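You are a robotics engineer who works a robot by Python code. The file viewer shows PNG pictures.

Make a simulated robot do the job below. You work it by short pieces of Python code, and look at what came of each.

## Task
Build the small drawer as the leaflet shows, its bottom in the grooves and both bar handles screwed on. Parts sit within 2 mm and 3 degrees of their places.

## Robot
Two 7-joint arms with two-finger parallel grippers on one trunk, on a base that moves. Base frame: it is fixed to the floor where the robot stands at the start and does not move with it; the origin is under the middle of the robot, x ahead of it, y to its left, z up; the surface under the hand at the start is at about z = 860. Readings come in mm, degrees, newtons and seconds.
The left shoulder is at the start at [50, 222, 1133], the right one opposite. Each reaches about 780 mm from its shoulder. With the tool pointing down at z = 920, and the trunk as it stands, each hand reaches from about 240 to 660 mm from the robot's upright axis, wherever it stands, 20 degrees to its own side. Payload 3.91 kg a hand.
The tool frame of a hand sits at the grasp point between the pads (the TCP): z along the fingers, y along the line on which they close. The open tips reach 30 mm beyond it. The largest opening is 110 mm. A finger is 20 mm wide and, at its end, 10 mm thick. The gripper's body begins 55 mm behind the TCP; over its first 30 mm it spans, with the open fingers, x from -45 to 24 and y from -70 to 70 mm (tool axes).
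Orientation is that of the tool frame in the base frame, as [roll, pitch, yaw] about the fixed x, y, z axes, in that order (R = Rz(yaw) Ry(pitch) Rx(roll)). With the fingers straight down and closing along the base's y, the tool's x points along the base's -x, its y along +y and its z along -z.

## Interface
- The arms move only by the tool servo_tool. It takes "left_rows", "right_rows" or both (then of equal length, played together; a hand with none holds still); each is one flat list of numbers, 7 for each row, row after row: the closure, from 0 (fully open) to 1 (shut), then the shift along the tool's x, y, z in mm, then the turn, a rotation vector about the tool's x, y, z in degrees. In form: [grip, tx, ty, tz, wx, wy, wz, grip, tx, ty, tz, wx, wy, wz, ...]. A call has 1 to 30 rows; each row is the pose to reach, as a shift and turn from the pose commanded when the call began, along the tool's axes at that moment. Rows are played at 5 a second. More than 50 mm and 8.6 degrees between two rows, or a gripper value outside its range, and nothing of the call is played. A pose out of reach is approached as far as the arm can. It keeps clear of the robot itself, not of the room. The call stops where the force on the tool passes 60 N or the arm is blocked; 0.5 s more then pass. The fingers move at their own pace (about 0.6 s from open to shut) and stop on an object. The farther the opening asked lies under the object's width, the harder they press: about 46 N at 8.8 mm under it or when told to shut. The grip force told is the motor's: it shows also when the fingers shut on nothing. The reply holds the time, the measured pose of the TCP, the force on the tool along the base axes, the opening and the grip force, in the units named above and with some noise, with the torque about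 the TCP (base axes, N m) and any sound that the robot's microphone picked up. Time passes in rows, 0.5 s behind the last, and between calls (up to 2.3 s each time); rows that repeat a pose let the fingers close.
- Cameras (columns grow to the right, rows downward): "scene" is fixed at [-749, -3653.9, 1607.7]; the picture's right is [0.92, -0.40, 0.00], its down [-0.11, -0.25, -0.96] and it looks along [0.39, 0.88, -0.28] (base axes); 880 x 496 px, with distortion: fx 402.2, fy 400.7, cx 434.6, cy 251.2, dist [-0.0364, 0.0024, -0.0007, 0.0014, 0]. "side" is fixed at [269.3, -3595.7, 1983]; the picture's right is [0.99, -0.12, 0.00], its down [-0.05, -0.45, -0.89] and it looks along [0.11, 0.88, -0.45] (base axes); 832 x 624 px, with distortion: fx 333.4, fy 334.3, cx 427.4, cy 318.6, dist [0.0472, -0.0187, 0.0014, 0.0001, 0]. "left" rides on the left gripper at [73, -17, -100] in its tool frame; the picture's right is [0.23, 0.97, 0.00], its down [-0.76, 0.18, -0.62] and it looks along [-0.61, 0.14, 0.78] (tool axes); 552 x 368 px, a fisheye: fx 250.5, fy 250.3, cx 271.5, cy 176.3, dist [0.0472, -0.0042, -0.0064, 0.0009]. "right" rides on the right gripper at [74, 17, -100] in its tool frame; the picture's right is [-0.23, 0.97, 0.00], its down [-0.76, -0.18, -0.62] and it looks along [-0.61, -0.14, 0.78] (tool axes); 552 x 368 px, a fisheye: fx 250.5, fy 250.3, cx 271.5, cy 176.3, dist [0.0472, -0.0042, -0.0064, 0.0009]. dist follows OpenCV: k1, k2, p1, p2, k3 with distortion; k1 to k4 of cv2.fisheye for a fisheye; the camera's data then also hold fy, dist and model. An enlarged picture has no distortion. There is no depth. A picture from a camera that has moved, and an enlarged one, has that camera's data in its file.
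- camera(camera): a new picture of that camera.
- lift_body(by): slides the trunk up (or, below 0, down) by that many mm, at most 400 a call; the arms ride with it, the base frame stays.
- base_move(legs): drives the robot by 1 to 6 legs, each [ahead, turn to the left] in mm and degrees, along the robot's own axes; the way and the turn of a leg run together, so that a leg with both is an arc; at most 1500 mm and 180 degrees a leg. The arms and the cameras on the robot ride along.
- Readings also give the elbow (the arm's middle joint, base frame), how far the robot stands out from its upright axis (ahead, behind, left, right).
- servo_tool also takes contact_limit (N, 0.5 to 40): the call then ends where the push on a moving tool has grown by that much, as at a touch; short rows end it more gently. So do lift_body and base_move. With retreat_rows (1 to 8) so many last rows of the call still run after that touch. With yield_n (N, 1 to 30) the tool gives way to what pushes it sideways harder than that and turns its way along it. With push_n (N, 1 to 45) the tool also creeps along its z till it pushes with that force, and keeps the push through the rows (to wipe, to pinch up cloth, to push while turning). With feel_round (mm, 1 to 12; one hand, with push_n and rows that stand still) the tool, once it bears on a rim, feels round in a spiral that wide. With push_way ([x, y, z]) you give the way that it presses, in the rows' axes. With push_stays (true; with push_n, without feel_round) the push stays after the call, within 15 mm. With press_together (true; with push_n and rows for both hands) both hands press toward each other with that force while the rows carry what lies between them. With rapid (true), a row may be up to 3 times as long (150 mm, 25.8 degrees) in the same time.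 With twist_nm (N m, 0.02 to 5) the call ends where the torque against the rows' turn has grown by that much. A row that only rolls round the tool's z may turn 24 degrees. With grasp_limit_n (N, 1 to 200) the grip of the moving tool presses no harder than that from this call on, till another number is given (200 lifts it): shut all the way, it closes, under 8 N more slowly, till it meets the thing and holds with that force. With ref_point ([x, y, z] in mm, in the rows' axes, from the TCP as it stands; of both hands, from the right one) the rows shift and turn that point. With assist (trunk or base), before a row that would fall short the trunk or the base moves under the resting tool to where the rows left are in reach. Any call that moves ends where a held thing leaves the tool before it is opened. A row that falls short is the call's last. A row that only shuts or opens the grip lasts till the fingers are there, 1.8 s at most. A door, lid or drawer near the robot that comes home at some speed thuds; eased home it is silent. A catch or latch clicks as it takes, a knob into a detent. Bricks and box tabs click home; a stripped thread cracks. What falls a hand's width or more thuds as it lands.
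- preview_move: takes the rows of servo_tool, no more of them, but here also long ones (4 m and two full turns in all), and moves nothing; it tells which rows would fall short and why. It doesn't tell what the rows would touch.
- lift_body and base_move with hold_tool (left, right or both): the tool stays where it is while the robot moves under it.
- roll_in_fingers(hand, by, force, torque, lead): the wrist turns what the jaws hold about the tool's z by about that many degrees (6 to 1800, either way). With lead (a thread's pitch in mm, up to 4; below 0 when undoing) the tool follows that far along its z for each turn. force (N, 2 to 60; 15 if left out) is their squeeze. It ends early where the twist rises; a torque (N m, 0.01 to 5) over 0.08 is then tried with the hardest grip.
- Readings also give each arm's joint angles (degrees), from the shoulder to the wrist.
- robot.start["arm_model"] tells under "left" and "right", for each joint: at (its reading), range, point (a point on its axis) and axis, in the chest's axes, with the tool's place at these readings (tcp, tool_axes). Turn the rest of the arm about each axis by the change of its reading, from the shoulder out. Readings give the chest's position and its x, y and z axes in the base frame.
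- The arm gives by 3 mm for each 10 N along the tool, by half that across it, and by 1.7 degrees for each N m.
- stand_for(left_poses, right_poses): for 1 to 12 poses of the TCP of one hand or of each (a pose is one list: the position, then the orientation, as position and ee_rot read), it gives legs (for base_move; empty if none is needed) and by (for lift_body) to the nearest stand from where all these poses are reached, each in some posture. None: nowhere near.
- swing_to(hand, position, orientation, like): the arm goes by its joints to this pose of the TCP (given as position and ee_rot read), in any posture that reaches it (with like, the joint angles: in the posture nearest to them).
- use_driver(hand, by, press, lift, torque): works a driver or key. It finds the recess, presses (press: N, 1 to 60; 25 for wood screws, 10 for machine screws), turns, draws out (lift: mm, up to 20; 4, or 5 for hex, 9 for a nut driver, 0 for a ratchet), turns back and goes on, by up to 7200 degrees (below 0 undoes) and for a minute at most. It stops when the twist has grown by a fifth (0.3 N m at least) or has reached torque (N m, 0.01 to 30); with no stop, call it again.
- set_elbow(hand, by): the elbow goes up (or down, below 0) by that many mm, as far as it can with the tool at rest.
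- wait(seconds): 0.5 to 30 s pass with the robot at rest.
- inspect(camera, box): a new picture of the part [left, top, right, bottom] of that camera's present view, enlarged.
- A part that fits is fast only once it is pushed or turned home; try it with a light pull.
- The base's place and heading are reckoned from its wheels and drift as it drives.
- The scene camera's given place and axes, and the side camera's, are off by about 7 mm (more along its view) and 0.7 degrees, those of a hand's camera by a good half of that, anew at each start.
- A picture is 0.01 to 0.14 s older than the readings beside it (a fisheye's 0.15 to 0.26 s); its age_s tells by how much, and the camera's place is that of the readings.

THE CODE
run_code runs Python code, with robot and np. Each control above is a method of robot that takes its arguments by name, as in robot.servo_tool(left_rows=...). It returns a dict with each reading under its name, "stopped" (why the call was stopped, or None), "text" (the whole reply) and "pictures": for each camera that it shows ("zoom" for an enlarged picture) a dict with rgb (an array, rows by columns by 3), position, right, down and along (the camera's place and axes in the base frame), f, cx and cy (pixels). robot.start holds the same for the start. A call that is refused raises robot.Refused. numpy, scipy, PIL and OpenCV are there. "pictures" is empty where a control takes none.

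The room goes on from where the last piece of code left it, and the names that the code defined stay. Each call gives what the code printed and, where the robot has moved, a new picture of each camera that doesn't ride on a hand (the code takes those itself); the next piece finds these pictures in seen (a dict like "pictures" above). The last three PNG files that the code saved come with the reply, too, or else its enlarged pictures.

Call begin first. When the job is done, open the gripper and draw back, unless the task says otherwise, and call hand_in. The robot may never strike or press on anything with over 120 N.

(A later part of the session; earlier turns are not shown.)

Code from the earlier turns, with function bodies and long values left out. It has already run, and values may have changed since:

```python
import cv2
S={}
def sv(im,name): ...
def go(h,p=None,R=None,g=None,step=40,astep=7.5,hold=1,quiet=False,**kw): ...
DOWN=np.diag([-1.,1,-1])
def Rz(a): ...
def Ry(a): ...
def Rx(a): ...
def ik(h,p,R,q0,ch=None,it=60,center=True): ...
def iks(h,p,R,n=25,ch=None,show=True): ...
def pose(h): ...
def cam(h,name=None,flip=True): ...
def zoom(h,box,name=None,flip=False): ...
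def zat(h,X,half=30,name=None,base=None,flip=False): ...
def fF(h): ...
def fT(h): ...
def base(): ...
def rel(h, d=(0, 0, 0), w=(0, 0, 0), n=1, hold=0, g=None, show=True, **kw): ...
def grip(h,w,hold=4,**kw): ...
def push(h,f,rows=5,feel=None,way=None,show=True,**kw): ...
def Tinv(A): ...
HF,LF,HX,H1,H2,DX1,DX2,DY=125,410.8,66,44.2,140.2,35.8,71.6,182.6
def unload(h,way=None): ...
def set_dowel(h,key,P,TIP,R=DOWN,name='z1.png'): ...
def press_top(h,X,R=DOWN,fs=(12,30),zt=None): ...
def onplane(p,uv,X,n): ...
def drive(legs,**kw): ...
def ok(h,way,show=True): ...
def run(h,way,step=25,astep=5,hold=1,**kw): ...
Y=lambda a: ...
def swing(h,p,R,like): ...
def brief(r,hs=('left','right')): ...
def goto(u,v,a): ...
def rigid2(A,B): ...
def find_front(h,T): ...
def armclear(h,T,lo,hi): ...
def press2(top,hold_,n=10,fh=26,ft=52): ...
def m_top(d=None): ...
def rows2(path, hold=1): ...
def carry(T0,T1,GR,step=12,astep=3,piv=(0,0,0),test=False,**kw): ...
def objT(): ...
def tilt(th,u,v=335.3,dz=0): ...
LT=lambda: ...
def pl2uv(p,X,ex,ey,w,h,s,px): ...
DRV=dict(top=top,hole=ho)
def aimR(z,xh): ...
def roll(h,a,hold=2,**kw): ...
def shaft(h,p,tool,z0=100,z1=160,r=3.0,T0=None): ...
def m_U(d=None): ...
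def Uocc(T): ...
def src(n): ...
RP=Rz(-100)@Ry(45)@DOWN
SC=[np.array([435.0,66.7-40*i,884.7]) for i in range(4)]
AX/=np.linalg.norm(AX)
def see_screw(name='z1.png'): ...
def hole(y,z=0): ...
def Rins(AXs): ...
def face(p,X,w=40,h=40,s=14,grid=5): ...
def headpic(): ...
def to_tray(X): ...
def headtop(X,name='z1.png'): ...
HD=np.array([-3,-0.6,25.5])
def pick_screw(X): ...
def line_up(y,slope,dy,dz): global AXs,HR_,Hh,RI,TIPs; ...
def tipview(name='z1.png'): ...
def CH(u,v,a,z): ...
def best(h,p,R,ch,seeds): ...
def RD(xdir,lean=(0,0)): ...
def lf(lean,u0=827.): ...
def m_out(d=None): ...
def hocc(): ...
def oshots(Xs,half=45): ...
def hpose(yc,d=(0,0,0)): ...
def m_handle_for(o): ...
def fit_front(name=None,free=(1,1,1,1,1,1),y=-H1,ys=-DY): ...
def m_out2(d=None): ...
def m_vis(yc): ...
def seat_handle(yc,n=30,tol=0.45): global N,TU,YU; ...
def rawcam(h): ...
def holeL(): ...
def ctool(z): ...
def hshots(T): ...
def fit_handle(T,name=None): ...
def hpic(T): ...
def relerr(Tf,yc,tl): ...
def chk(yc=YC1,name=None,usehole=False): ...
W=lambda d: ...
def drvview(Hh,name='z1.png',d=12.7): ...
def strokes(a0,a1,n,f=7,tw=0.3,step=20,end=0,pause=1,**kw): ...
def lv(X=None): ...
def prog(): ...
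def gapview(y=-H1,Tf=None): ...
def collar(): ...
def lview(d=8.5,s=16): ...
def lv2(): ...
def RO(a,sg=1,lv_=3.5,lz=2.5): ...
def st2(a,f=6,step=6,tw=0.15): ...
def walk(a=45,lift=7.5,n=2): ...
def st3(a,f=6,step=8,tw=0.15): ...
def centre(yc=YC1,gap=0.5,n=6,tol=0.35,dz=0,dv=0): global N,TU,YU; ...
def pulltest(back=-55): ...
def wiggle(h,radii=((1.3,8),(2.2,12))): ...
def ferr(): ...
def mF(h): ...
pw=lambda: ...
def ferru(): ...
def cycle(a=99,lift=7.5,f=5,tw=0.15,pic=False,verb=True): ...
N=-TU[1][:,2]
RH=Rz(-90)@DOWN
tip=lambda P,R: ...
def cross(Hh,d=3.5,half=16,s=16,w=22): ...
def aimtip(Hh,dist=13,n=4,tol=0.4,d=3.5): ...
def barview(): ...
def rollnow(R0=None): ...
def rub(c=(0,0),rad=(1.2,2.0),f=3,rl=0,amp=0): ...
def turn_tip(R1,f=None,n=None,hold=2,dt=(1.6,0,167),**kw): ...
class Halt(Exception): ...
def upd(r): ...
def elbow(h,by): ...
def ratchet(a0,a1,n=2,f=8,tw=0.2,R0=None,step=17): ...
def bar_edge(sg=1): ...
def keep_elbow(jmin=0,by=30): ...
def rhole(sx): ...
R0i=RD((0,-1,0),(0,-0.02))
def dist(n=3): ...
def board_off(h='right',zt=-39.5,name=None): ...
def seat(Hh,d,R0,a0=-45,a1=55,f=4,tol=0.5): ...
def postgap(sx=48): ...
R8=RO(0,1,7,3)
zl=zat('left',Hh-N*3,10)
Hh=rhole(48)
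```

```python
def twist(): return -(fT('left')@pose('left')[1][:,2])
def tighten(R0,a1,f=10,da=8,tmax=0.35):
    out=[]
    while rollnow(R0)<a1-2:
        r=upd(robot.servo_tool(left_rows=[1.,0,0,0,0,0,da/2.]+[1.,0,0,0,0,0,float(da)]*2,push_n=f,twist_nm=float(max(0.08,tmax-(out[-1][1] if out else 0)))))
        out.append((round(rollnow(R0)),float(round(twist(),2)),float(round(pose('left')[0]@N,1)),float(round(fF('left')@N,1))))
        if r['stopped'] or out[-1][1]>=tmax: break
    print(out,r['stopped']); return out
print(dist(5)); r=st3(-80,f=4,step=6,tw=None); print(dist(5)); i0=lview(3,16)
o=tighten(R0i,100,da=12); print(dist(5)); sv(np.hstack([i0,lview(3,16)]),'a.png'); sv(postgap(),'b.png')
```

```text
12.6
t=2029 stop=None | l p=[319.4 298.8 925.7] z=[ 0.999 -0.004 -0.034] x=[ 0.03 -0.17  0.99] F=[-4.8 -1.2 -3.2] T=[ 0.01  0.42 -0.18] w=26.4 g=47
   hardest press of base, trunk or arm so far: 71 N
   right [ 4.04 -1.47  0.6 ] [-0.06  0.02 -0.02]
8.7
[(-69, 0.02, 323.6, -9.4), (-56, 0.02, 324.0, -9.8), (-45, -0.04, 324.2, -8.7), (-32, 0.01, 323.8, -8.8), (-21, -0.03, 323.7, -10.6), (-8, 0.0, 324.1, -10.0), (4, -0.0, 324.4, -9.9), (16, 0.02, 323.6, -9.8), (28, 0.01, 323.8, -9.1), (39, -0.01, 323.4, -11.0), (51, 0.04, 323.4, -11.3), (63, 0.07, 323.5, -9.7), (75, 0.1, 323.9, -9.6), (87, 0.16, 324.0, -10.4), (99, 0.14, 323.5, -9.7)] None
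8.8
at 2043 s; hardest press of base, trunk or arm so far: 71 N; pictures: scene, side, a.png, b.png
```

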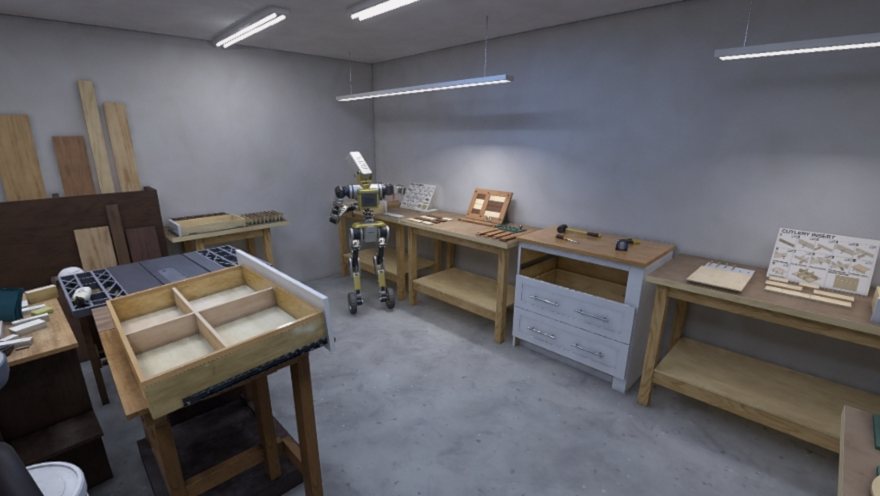

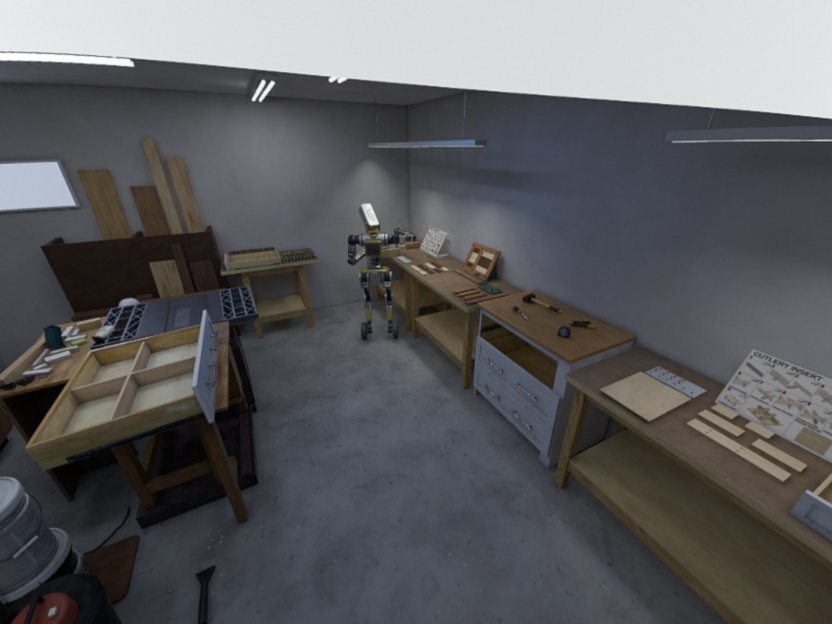

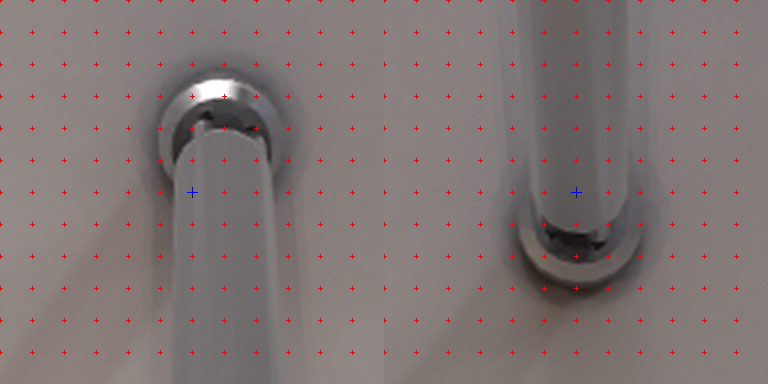

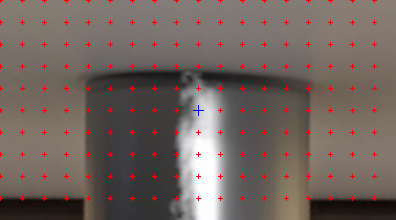

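```python
def tighten(R0,a1,f=10,da=8,tmax=0.35):
    out=[]; u0=None
    while rollnow(R0)<a1-2:
        r=upd(robot.servo_tool(left_rows=[1.,0,0,0,0,0,da/2.]+[1.,0,0,0,0,0,float(da)]*3,push_n=f))
        out.append((round(rollnow(R0)),float(round(twist(),2)),float(round(pose('left')[0]@N,1)),float(round(fF('left')@N,1))))
        pk=max(o[1] for o in out)
        if r['stopped'] or out[-1][1]>=tmax or (pk>0.15 and out[-1][1]<pk-0.1): break
    print(out,r['stopped'],[x for x in r['text'].split('\n') if 'sound' in x or 'hear' in x]); return out
r=st3(-130,f=10,step=15,tw=None)
o=tighten(R0i,100,f=12,da=9,tmax=0.42); print(dist(5)); sv(lview(3,16),'a.png')
```

```text
t=2045 stop=None | l p=[322.5 301.4 926.4] z=[ 1.     0.005 -0.021] x=[ 0.02 -0.86  0.5 ] F=[-9.8  0.4 -1.6] T=[0.04 0.24 0.05] w=26.4 g=46
   hardest press of base, trunk or arm so far: 71 N
   right [ 7.89 -0.53  0.3 ] [-0.04  0.07 -0.1 ]
[(-22, -0.02, 325.1, -11.8), (-13, 0.21, 325.7, -11.4), (-4, 0.21, 325.9, -11.1), (5, 0.22, 325.0, -12.5), (14, 0.26, 325.4, -11.7), (23, 0.34, 325.9, -14.0), (32, 0.38, 325.9, -12.5), (41, 0.43, 325.4, -11.3)] None []
8.4
at 2053 s; hardest press of base, trunk or arm so far: 71 N; pictures: scene, side, a.png
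```

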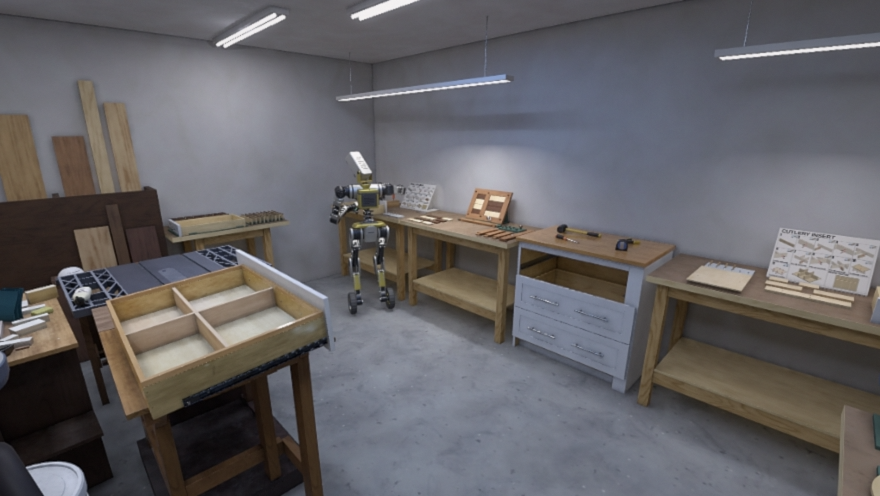

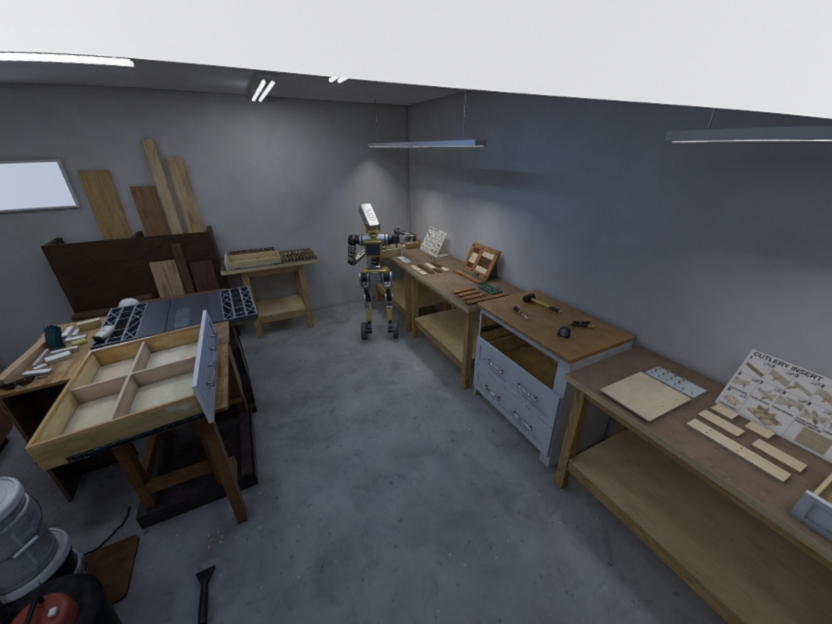

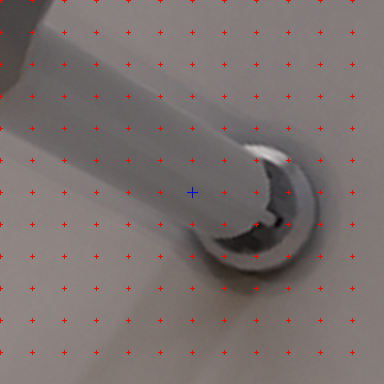

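```python
r=st3(-41,f=8,step=10,tw=None); unload('left'); r=rel('left',-N*45,n=4,hold=1,show=False)
Hh=rhole(-48)
r=go('left',tip(Hh-N*45,R8),R8,step=20,astep=5,hold=1,quiet=True); keep_elbow(5,25)
r=go('left',tip(Hh-N*25,R8),R8,step=20,hold=3,contact_limit=3,quiet=True)
e=aimtip(Hh,dist=21,d=3.1,tol=0.45); sv(cv2.resize(cross.im,None,fx=2,fy=2),'a.png'); print(S['left_joint angles'])
```

```text
t=2055 stop=None | l p=[323.  301.7 928.7] z=[ 1.     0.005 -0.019] x=[ 0.01 -1.   -0.01] F=[-7.9 -0.5 -0.2] T=[0.01 0.08 0.05] w=26.4 g=46
   hardest press of base, trunk or arm so far: 71 N
   right [ 8.49 -0.64  0.9 ] [-0.    0.11 -0.17]
cross q=0.76 ang 45  head-tip [22.45 -2.83  3.66]
cross q=0.50 ang 45  head-tip [20.47  0.79  0.41]
no cross
[16.2, 16.4, -35.0, 105.0, 87.0, -41.0, 32.2]
at 2062 s; hardest press of base, trunk or arm so far: 71 N; pictures: scene, side, a.png
```

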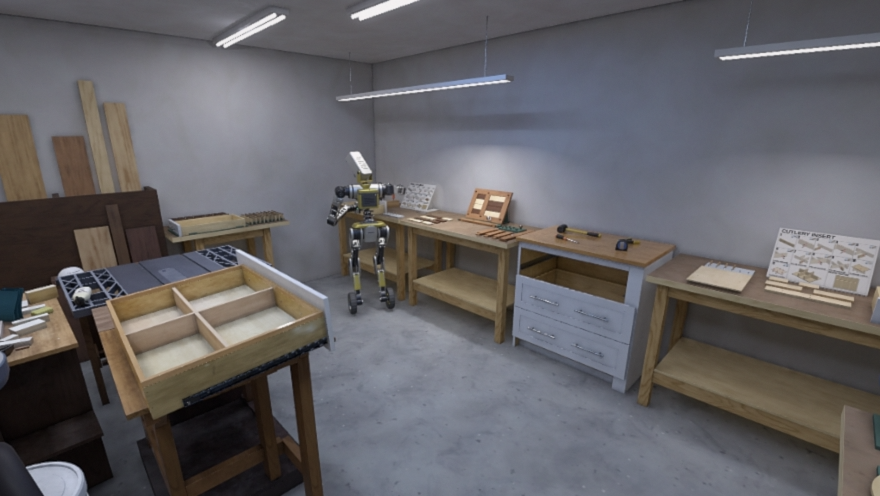

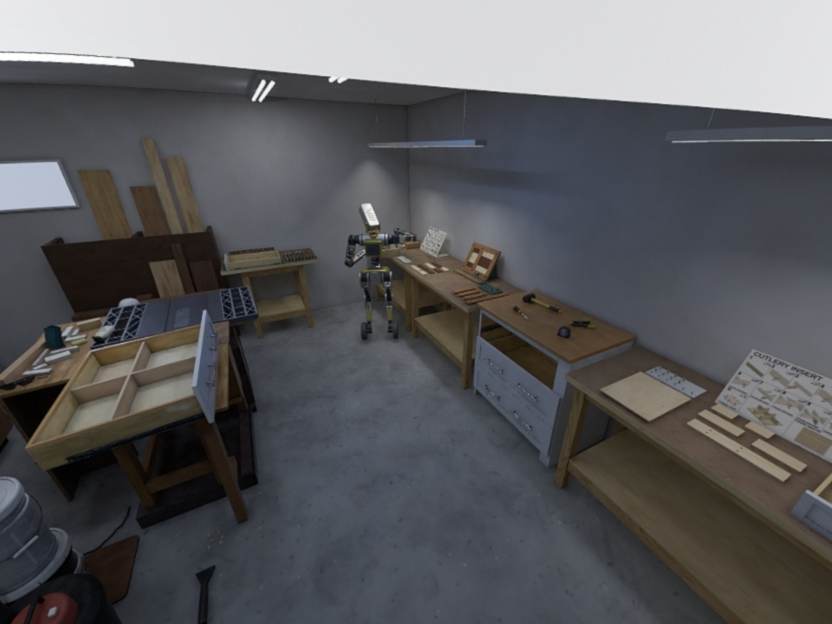

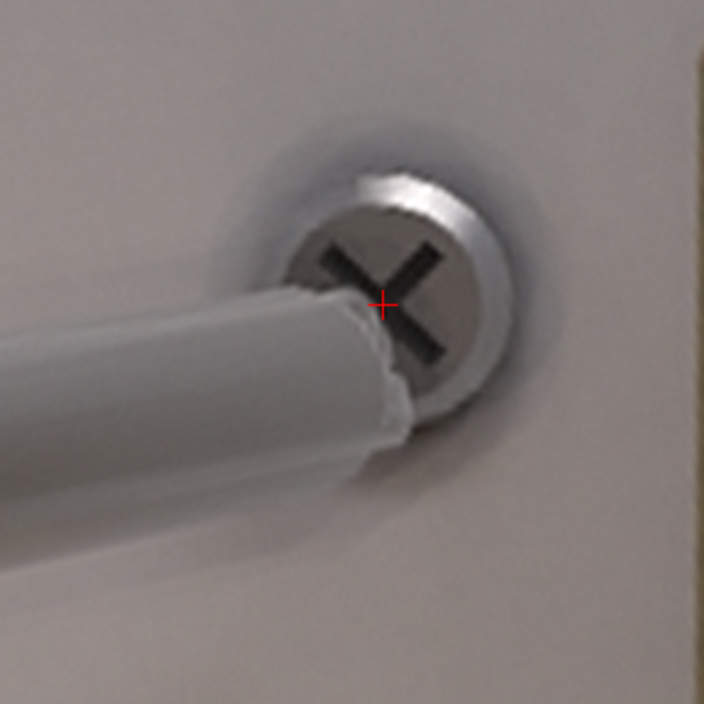

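```python
R35=RO(0,1,3.5,2.5)
rel('left',W((17.5,0.79,0.41)),n=3,hold=2,contact_limit=3,show=False); push('left',3,rows=6,way=N,show=False); print(dist(5)); i0=lview(3,16)
turn_tip(R35@Rz(-8),f=3); print(dist(5))
r=st3(32,f=4,step=3,tw=0.1); print(dist(5),rollnow(R35))
sv(i0,'a.png')
```

```text
11.9
t=2066 stop=None | l p=[321.6 214.7 930.4] z=[ 0.998 -0.057 -0.036] x=[-0.05 -0.99  0.14] F=[-3.5  0.7 -1.2] T=[-0.01  0.04  0.08] w=26.4 g=46
   hardest press of base, trunk or arm so far: 71 N
11.5
t=2069 stop=stopped in row 10 (left hand): the torque grew by the amount asked | l p=[321.9 215.  931.6] z=[ 0.998 -0.055 -0.037] x=[-0.06 -0.96 -0.28] F=[ 0.4  0.2 -0.4] T=[ 0.01 -0.04  0.08] w=26.4 g=46
   hardest press of base, trunk or arm so far: 71 N
   right [ 1.64 -0.17  1.4 ] [-0.02 -0.    0.01]
9.7 16.825042542198048
at 2069 s; hardest press of base, trunk or arm so far: 71 N; pictures: scene, side, a.png
```

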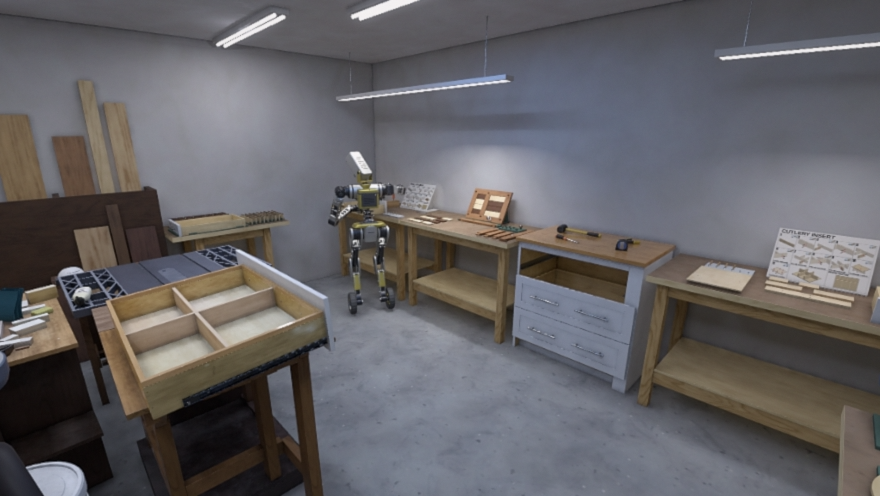

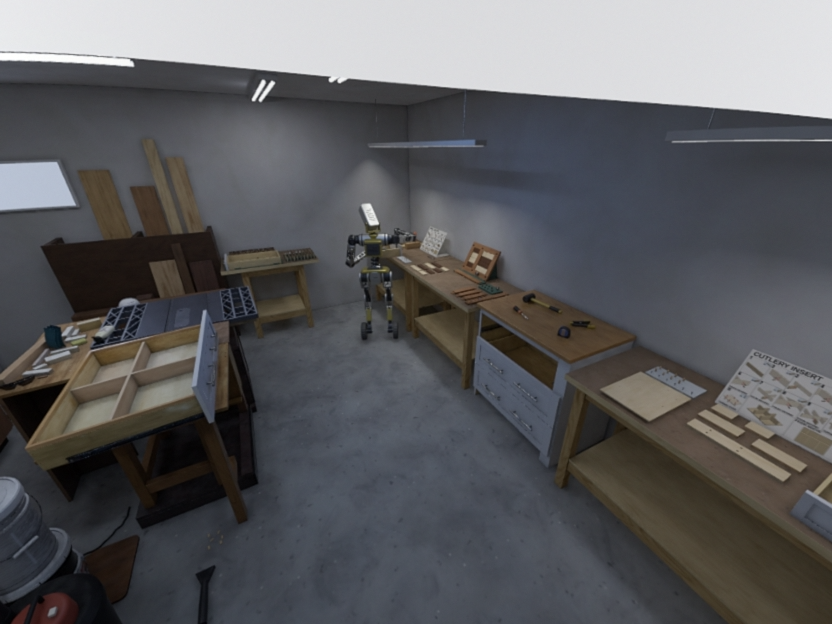

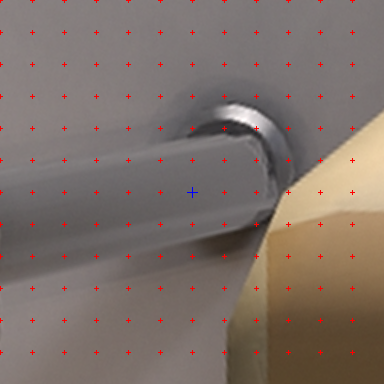

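```python
r=push('left',11,rows=6,show=False); r=st3(-33,f=11,step=8,tw=None); print(dist(5))
o=tighten(R35,38,f=12,da=5,tmax=0.4); print(dist(5),bar_edge())
```

```text
t=2072 stop=None | l p=[326.1 215.3 930.1] z=[ 0.998 -0.054 -0.042] x=[-0.04 -0.96  0.29] F=[-11.8   0.3  -0.9] T=[ 0.03  0.17 -0.12] w=26.4 g=46
   hardest press of base, trunk or arm so far: 71 N
   right [9.11 1.05 0.1 ] [0.04 0.18 0.39]
10.8
[(-11, -0.0, 328.8, -10.3), (-6, -0.02, 328.4, -12.4), (-2, 0.26, 328.5, -9.9), (3, 0.39, 329.0, -12.3), (8, 0.6, 328.4, -14.6)] None []
11.0 (array([-0., -0.]), 16)
at 2077 s; hardest press of base, trunk or arm so far: 71 N; pictures: scene, side, 3817_zoom.png
```

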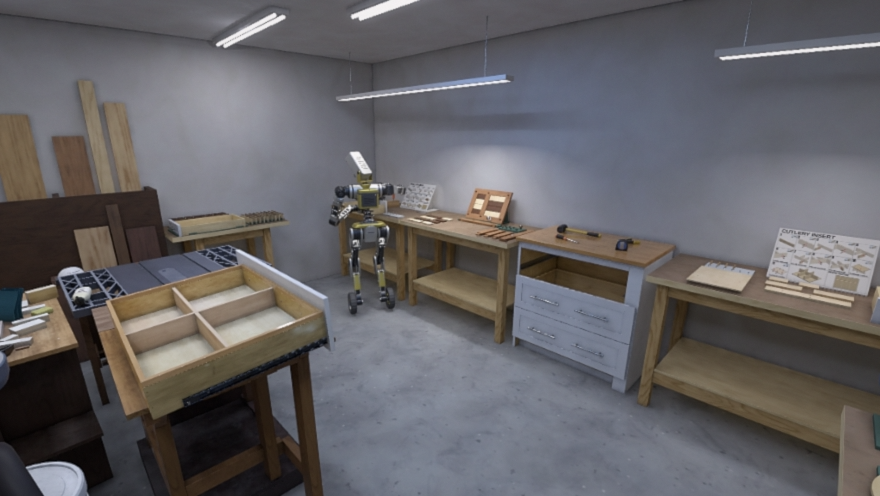

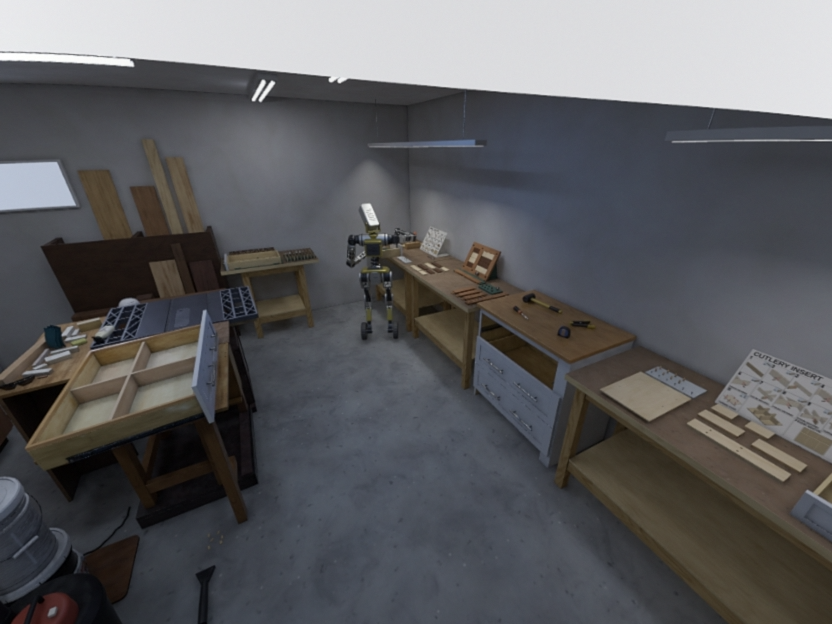

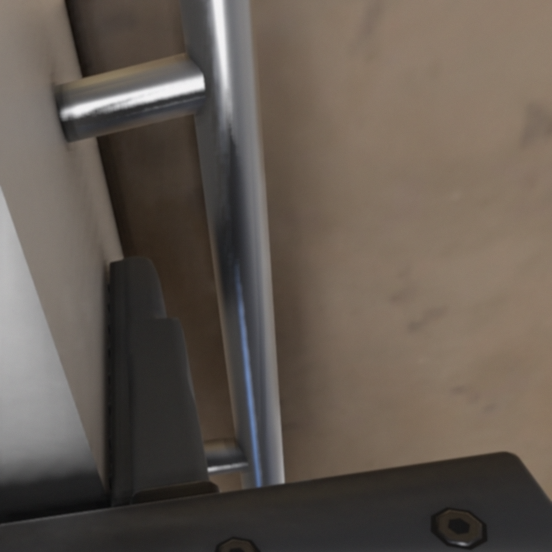

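```python
r=st3(-20,f=8,step=5,tw=None); unload('left'); r=rel('left',-pose('left')[1][:,2]*60,n=4,hold=1)
r=grip('right',27,hold=3)
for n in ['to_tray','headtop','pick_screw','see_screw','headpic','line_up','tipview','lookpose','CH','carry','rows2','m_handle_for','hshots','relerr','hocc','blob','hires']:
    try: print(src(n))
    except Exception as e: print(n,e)
print(SC,HD,DRV)
```

```text
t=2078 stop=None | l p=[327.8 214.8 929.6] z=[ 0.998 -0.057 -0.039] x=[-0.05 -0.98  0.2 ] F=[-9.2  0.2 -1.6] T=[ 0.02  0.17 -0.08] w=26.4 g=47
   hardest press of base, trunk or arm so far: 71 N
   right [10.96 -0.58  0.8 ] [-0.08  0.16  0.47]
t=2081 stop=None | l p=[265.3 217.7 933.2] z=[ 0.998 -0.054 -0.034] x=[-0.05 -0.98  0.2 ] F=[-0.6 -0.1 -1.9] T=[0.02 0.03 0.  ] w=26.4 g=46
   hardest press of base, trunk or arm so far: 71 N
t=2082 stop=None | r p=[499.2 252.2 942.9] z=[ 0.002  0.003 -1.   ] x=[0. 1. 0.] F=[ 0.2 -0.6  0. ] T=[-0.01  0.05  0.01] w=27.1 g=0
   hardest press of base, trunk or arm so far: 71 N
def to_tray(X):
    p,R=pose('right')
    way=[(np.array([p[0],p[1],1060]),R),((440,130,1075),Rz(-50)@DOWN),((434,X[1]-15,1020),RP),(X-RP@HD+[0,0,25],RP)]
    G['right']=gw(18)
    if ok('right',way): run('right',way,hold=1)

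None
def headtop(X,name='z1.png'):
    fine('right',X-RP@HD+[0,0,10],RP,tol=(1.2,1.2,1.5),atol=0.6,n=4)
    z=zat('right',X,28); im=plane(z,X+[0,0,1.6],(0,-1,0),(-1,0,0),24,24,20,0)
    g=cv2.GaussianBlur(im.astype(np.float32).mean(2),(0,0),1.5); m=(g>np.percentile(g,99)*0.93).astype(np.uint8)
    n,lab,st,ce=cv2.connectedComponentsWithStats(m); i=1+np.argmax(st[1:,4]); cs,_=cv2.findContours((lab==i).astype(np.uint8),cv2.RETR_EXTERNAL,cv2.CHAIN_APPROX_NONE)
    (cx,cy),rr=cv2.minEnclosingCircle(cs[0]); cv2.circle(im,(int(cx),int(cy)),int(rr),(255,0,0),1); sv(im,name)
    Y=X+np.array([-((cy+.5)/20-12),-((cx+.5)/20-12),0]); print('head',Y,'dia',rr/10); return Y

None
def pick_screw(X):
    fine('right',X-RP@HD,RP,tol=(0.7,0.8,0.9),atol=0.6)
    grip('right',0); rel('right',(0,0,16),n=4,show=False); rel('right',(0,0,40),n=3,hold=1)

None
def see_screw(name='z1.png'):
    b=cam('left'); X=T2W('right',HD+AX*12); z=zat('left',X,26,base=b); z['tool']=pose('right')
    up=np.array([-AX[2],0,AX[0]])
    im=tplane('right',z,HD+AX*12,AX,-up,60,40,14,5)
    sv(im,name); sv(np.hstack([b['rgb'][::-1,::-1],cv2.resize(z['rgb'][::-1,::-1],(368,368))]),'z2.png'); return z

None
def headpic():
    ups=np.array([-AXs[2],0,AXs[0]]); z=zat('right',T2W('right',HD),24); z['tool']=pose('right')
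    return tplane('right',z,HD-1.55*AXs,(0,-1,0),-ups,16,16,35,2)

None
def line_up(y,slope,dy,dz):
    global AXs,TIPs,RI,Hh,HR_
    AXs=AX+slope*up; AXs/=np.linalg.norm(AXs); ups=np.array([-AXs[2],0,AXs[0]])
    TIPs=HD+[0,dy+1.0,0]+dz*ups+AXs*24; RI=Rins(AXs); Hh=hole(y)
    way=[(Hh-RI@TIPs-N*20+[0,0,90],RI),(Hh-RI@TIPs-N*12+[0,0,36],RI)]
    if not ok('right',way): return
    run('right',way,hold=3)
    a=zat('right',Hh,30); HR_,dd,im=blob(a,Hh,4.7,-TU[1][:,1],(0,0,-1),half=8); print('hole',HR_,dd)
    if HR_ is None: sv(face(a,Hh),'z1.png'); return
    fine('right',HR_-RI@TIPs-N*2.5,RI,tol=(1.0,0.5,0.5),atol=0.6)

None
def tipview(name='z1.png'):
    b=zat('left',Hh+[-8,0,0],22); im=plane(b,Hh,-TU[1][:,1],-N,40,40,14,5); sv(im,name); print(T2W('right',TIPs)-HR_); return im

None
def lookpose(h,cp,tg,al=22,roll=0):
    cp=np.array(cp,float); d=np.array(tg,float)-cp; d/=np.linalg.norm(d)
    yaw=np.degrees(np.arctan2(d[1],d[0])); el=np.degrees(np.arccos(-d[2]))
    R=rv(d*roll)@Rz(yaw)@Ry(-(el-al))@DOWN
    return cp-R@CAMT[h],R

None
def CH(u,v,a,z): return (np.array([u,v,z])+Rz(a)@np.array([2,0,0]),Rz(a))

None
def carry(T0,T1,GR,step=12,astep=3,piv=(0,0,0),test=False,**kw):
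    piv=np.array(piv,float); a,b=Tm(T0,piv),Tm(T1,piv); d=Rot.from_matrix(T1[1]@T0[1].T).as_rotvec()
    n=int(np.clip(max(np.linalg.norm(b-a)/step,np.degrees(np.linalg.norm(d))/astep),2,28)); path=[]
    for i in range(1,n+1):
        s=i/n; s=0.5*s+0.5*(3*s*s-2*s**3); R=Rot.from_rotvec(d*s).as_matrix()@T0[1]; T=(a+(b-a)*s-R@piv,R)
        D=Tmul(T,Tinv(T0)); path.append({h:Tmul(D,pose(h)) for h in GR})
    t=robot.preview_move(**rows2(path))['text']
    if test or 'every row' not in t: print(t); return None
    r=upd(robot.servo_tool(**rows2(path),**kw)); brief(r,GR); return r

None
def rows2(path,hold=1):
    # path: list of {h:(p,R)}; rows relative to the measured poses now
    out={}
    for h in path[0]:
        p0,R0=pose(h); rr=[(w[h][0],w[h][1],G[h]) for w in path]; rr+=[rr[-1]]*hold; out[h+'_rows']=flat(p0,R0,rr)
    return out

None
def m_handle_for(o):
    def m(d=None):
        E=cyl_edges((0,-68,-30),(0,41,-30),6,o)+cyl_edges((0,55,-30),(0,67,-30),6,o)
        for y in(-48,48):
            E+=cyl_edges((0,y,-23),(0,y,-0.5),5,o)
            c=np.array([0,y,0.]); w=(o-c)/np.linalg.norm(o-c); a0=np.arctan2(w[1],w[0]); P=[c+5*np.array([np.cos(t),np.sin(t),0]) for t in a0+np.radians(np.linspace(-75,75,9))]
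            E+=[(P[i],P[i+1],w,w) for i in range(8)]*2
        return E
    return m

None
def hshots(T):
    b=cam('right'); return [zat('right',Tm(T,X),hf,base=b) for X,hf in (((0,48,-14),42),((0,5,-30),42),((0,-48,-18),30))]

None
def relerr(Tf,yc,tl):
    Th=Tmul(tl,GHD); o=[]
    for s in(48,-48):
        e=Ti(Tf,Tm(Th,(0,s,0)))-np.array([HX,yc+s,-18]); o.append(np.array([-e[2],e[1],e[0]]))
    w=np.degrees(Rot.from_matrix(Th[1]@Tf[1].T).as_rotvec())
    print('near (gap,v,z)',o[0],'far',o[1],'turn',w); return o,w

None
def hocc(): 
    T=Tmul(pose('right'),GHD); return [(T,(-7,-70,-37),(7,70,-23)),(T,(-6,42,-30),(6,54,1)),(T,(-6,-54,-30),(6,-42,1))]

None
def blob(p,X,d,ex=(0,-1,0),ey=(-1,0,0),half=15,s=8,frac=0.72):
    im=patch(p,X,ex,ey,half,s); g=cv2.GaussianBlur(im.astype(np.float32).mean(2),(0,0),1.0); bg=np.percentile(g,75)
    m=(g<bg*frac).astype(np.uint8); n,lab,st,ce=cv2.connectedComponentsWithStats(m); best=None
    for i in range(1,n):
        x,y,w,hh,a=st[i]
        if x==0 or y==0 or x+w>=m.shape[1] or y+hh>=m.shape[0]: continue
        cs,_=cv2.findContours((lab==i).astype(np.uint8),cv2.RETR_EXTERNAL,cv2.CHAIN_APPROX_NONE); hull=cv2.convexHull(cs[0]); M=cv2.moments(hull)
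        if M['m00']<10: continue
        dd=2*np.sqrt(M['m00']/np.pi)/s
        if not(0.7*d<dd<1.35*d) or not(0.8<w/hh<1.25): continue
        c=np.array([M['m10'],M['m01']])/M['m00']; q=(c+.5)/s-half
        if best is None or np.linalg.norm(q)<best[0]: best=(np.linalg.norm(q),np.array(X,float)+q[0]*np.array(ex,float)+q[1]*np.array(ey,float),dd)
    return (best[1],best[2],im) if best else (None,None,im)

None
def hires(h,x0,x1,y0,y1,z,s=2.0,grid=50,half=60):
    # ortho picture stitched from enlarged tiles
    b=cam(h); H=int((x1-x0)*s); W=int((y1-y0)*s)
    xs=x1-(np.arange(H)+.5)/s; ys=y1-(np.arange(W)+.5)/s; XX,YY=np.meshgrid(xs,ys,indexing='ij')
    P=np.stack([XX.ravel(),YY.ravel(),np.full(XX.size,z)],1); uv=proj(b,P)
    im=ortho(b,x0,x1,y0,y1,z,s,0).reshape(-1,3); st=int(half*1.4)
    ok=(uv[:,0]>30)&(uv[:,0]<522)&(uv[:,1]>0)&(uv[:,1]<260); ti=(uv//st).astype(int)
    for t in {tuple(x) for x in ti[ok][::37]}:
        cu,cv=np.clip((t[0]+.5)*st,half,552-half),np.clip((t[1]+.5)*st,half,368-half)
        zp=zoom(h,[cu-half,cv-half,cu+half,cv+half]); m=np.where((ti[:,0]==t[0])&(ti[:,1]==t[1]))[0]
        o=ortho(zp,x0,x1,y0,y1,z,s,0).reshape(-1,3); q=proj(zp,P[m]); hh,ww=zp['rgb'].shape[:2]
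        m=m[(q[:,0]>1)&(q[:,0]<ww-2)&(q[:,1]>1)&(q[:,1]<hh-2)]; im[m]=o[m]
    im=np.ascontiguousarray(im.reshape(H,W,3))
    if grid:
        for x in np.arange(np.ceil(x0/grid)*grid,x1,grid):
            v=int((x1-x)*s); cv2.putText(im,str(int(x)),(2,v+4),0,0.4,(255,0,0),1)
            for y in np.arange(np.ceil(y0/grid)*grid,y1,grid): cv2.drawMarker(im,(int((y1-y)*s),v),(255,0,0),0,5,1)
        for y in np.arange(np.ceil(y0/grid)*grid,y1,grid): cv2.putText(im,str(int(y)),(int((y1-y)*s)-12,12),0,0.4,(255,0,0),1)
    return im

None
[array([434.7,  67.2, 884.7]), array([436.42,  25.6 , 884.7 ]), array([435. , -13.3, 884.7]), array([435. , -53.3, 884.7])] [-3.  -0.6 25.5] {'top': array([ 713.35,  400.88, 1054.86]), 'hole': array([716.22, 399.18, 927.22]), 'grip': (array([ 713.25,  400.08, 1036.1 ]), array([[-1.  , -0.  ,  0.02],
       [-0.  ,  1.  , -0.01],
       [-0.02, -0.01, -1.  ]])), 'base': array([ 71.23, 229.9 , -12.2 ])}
at 2083 s; hardest press of base, trunk or arm so far: 71 N; pictures: scene, side
```

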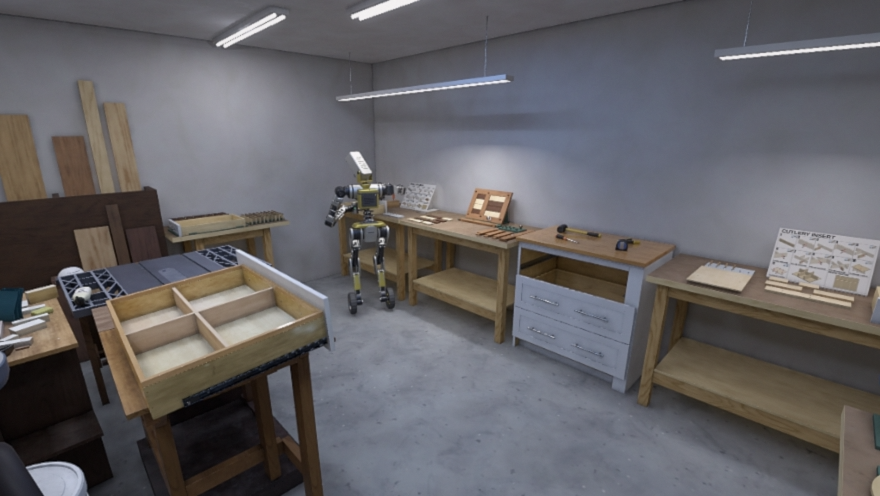

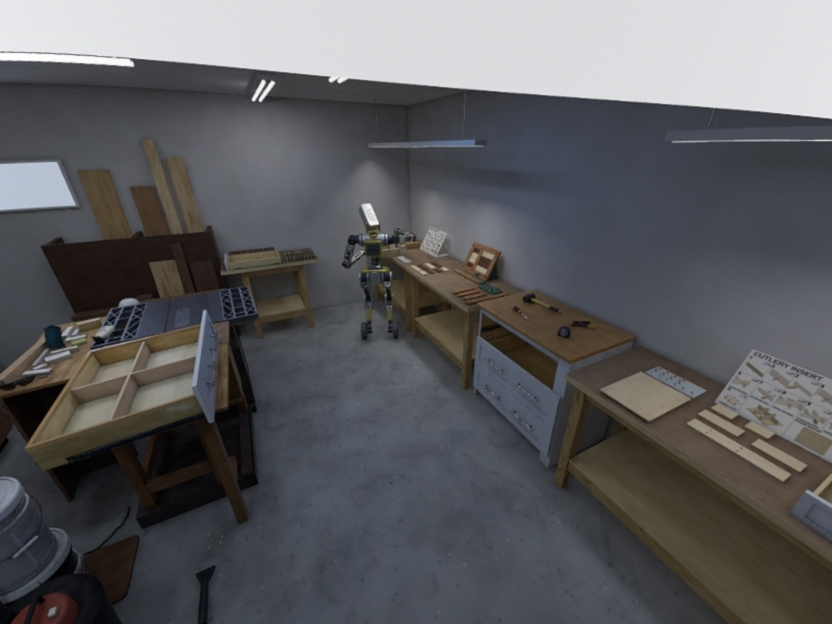

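```python
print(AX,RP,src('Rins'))
TUn=np.array([490.,345,857]); h1=TUn+[0,H1,HX]; h2=TUn+[0,H2,HX]
AXn=np.array([-.7071,0,.7071])
RIn=aimR((.7071,0,-.7071),(-.7071,0,-.7071))
def best(h,p,R,ch):
    o=iks(h,np.array(p,float),R,n=10,ch=ch,show=False)
    return '; '.join('%s m%.0f ez%.0f'%(np.round(q).astype(int),mg,el[2]) for q,mg,el in o[:2]) or 'none'
for st in [(60,0,65,1140),(60,0,65,1230)]:
    ch=CH(*st); print(st)
    for az in (-100,-140,180,140,100):
        R=Rz(az)@Ry(45)@DOWN; print(' pick',az,best('right',np.array([447,-54,885])-R@HD,R,ch))
    for a in (0,25,40):
        R=Rx(a)@RIn; print(' ins',a,R[:,2].round(2),best('right',h2-[9,0,0]-R@HD,R,ch),'|',best('right',h1-[9,0,0]-R@HD,R,ch))
    print(' handle pick',best('right',(778,-100,892),Rz(90)@DOWN,ch)); print(' handle hold',best('right',(540,437,951),RH,ch))
    R=RD((0,-1,0)); print(' drv in',best('left',tip(h1,R),R,ch)); R=RO(-10,-1,3.5,3); print(' drv out',best('left',tip(h2,R),R,ch))
```

```text
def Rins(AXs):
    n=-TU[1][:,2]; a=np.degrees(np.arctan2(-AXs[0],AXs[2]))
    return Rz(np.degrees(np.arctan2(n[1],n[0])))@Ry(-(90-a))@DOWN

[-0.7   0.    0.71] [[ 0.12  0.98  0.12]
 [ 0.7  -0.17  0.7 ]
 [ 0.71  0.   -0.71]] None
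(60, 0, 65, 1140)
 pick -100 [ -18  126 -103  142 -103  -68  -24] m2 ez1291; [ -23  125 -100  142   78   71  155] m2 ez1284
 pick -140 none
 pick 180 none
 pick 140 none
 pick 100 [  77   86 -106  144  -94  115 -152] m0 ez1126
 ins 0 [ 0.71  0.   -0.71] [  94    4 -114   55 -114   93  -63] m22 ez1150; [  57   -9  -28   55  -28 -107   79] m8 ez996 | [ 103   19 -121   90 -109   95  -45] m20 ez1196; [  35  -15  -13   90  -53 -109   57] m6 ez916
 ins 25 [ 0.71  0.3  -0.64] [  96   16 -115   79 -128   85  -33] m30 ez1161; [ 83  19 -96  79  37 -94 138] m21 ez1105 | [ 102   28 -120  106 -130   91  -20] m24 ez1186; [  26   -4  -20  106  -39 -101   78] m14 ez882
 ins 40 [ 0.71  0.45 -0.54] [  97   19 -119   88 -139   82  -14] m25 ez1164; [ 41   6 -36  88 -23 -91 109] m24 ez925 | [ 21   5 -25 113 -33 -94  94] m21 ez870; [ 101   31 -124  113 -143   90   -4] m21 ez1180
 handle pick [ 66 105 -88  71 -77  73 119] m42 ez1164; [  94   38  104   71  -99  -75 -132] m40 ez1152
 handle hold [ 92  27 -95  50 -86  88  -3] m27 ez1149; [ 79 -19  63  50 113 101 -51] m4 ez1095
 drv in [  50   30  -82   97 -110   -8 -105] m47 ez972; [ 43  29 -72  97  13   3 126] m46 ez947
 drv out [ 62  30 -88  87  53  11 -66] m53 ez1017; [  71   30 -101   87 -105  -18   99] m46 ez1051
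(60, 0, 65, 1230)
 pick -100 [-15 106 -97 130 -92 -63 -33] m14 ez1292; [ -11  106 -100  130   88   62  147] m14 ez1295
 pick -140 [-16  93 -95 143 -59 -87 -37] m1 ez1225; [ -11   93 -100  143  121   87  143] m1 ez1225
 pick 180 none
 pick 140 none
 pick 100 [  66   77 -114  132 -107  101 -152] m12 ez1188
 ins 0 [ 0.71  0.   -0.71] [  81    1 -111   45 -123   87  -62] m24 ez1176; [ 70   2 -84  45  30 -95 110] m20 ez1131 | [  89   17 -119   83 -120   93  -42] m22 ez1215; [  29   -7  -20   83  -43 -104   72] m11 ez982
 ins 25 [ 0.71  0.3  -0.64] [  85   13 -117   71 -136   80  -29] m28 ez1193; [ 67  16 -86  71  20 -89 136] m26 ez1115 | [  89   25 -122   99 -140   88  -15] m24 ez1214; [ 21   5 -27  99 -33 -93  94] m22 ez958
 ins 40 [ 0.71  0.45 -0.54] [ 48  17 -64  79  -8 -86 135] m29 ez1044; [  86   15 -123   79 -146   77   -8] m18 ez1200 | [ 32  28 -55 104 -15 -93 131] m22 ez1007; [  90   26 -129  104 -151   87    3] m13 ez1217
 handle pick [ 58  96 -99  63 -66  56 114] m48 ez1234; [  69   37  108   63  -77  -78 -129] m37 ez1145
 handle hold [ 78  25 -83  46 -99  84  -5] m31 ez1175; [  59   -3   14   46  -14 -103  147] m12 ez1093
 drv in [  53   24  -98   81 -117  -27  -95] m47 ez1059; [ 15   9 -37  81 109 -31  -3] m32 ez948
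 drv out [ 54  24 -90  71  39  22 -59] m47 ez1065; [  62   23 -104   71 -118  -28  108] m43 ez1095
at 2083 s; hardest press of base, trunk or arm so far: 71 N; pictures: none, as the robot has not moved
```

```python
def fam(h,p,R,ch,q0s):
    o=[]
    for q0 in q0s:
        q,err,mg,el=ik(h,np.array(p,float),R,q0,ch)
        if err<1: o.append((mg,q))
    if not o: return 'none'
    mg,q=max(o,key=lambda x:x[0]); return '%s m%.0f'%(np.round(q).astype(int),mg)
q0s=[[60,50,-80,90,-90,80,0],[30,70,-70,100,-60,60,60],[40,70,-90,100,-120,70,-60]]
for st in [(40,100,30,1230),(40,170,20,1230),(0,120,35,1230),(60,0,15,1230)]:
    ch=CH(*st); print(st)
    for az in (-60,-100,-140,180):
        R=Rz(az)@Ry(45)@DOWN; print(' pick',az,fam('right',np.array([447,-54,885])-R@HD,R,ch,q0s))
    for a in (15,30):
        R=Rx(a)@RIn; print(' ins',a,fam('right',h2-[9,0,0]-R@HD,R,ch,q0s),'|',fam('right',h1-[9,0,0]-R@HD,R,ch,q0s))
```

```text
(40, 100, 30, 1230)
 pick -60 [  22   93  -64  103  -40   54 -114] m41
 pick -100 [  47  104 -101  121  -16   17 -115] m23
 pick -140 none
 pick 180 none
 ins 15 [ 66 -20 -89  47  19 -80 113] m3 | [ 67   1 -94  83  21 -92 122] m23
 ins 30 [ 59 -12 -84  61   6 -76 124] m11 | [ 49   6 -77  91  -3 -87 119] m28
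(40, 170, 20, 1230)
 pick -60 [  41   84  -74   92  -47   68 -115] m47
 pick -100 [  35   99  -83  110  -24   29 -109] m34
 pick -140 [  99  115 -144  130 -145   15   23] m3
 pick 180 none
 ins 15 [ 62 -17 -90  63  16 -84 112] m6 | [ 65   2 -95  92  18 -92 119] m23
 ins 30 [ 55  -9 -85  73   3 -78 120] m14 | [ 48   8 -81  99  -2 -84 116] m31
(0, 120, 35, 1230)
 pick -60 [  37   96  -82   94  -32   59 -123] m49
 pick -100 [  50  108 -105  113   -6   25 -124] m31
 pick -140 [ 101  133 -143  132 -143   20   18] m4
 pick 180 none
 ins 15 [ 68  -6 -90  59  22 -82 115] m17 | [  87    8 -118   89 -139   80  -40] m25
 ins 30 [ 58   1 -80  70   5 -77 122] m24 | [ 46  17 -70  97  -3 -85 116] m30
(60, 0, 15, 1230)
 pick -60 [ 50  59 -75 101 -67  60 -82] m43
 pick -100 [  33   71  -68  122 -106   29  -23] m22
 pick -140 [ -21   22  -12  136 -164   64    0] m0
 pick 180 [  84   26 -134  132 -160   96  141] m4
 ins 15 none | none
 ins 30 none | none
at 2083 s; hardest press of base, trunk or arm so far: 71 N; pictures: none, as the robot has not moved
```

```python
for st in [(50,0,62,1230)]:
    ch=CH(*st); print(st)
    for az in (-60,-45,-30,-10):
        R=Rz(az)@Ry(45)@DOWN; print(' pick',az,fam('right',np.array([447,-54,885])-R@HD,R,ch,q0s),fam('right',np.array([447,-14,885])-R@HD,R,ch,q0s))
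    for a in (15,30):
        R=Rx(a)@RIn; print(' ins',a,fam('right',h2-[9,0,0]-R@HD,R,ch,[[85,13,-117,71,-136,80,-29]]),'|',fam('right',h1-[9,0,0]-R@HD,R,ch,[[85,13,-117,71,-136,80,-29]]))
r=rel('right',(0,0,85),n=5,hold=1,contact_limit=6)
p,R=pose('left'); way=[(np.array([235,250,935.]),R0i),(np.array([215,262,1000.]),R0i)]
if ok('left',way): run('left',way)
print(S['trunk travel left (down, up)'] if 'trunk travel left (down, up)' in S else [k for k in S])
```

```text
(50, 0, 62, 1230)
 pick -60 [  54  120 -121  117  -12   36 -142] m26 [  51  116 -116  120  -12   30 -137] m24
 pick -45 [  48  115 -113  113  -21   44 -141] m31 [  44  111 -105  115  -22   39 -134] m29
 pick -30 [  44  110 -105  110  -31   51 -139] m33 [  36  106  -93  112  -30   48 -134] m32
 pick -10 [  39  105  -93  108  -43   61 -139] m33 [  24  101  -75  108  -42   60 -134] m36
 ins 15 [  82    5 -113   57 -130   80  -45] m28 | [  88   20 -119   90 -132   88  -30] m27
 ins 30 [  84   10 -118   69 -139   76  -25] m25 | [  89   23 -123   97 -144   85  -12] m20
t=2086 stop=None | r p=[ 499.4  252.4 1028.5] z=[ 0.002  0.003 -1.   ] x=[0. 1. 0.] F=[-0.3 -0.5  0.4] T=[ 0.01 -0.04  0.03] w=27.1 g=0
   hardest press of base, trunk or arm so far: 71 N
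every row is in reach
t=2089 stop=None | l p=[ 215.2  263.7 1002.4] z=[ 1.    -0.002 -0.019] x=[-0. -1.  0.] F=[-0.3  0.3 -1.1] T=[ 0.01  0.05 -0.01] w=26.4 g=46
   hardest press of base, trunk or arm so far: 71 N
[14.4, 29.0, -23.1, 118.8, 89.7, -41.5, 44.2]
[-385.0, 98.0]
at 2089 s; hardest press of base, trunk or arm so far: 71 N; pictures: scene, side
```

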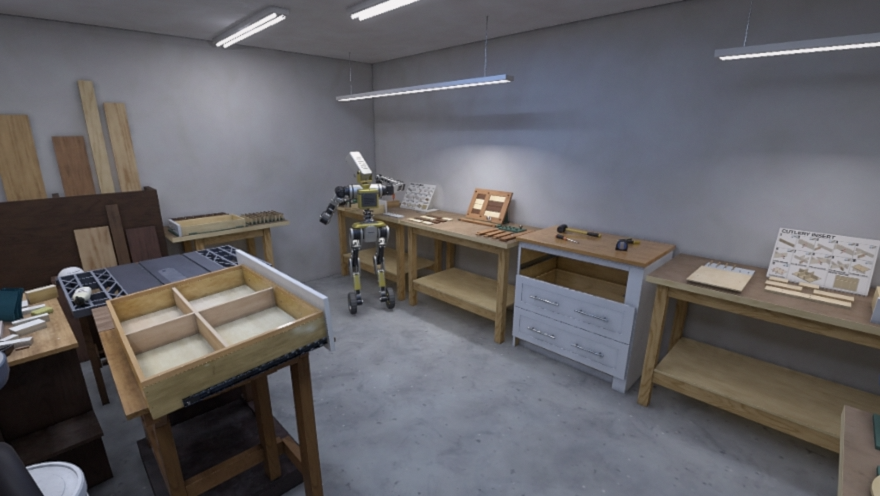

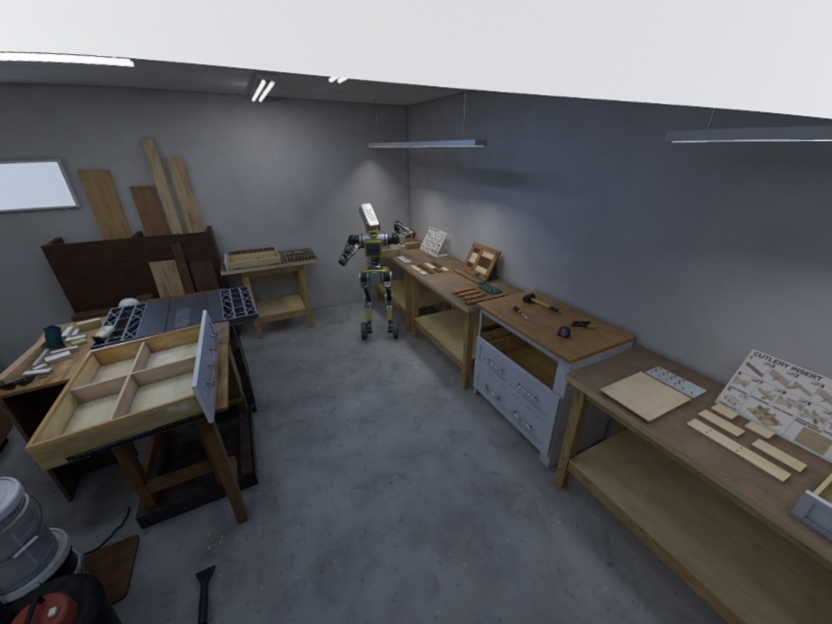

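```python
r=upd(robot.lift_body(by=90)); brief(r)
def drive_to(u,v,a,back=False,**kw):
    b=base(); d=np.array([u,v])-b[:2]; th=np.degrees(np.arctan2(d[1],d[0])); L=np.linalg.norm(d)
    if back: th+=180; L=-L
    wr=lambda x:(x+180)%360-180
    return drive([[0,wr(th-b[2])],[L,0],[0,wr(a-th)]],**kw)
r=drive_to(50,0,62)
a=cam('left'); b=cam('right')
sv(np.hstack([a['rgb'],b['rgb']]),'a.png'); zoom('side',[340,205,430,285],'b.png'); print(S['left_joint angles'],S['right_joint angles'])
```

```text
t=2090 stop=None | l p=[ 214.6  264.8 1090.5] z=[ 1.    -0.002 -0.017] x=[-0. -1.  0.] F=[ 0.2  0.5 -0.4] T=[-0.01  0.06  0.03] w=26.4 g=46 | r p=[ 499.2  253.  1118.3] z=[ 0.002  0.003 -1.   ] x=[0. 1. 0.] F=[-0.7 -0.9  0.2] T=[-0.    0.02 -0.02] w=27.1 g=0
   hardest press of base, trunk or arm so far: 71 N
t=2096 stop=None | l p=[ 220.1  390.7 1091.5] z=[ 0.993 -0.117 -0.017] x=[-0.12 -0.99  0.  ] F=[-0.2 -1.2 -1.1] T=[ 0.03  0.01 -0.01] w=26.4 g=46 | r p=[ 499.1  347.3 1117.9] z=[ 0.     0.002 -1.   ] x=[0.12 0.99 0.  ] F=[-0.1  0.5  0.4] T=[-0.01 -0.01 -0.04] w=27.1 g=0
   hardest press of base, trunk or arm so far: 71 N
base [51.05  4.3  62.4 ] out [613.0, 293.0, 428.0, 470.0]
[14.4, 28.9, -23.2, 118.7, 89.7, -41.4, 44.1] [90.5, 40.6, -76.2, 81.4, -91.8, 104.0, 19.5]
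at 2095 s; hardest press of base, trunk or arm so far: 71 N; pictures: scene, side, a.png, b.png
```

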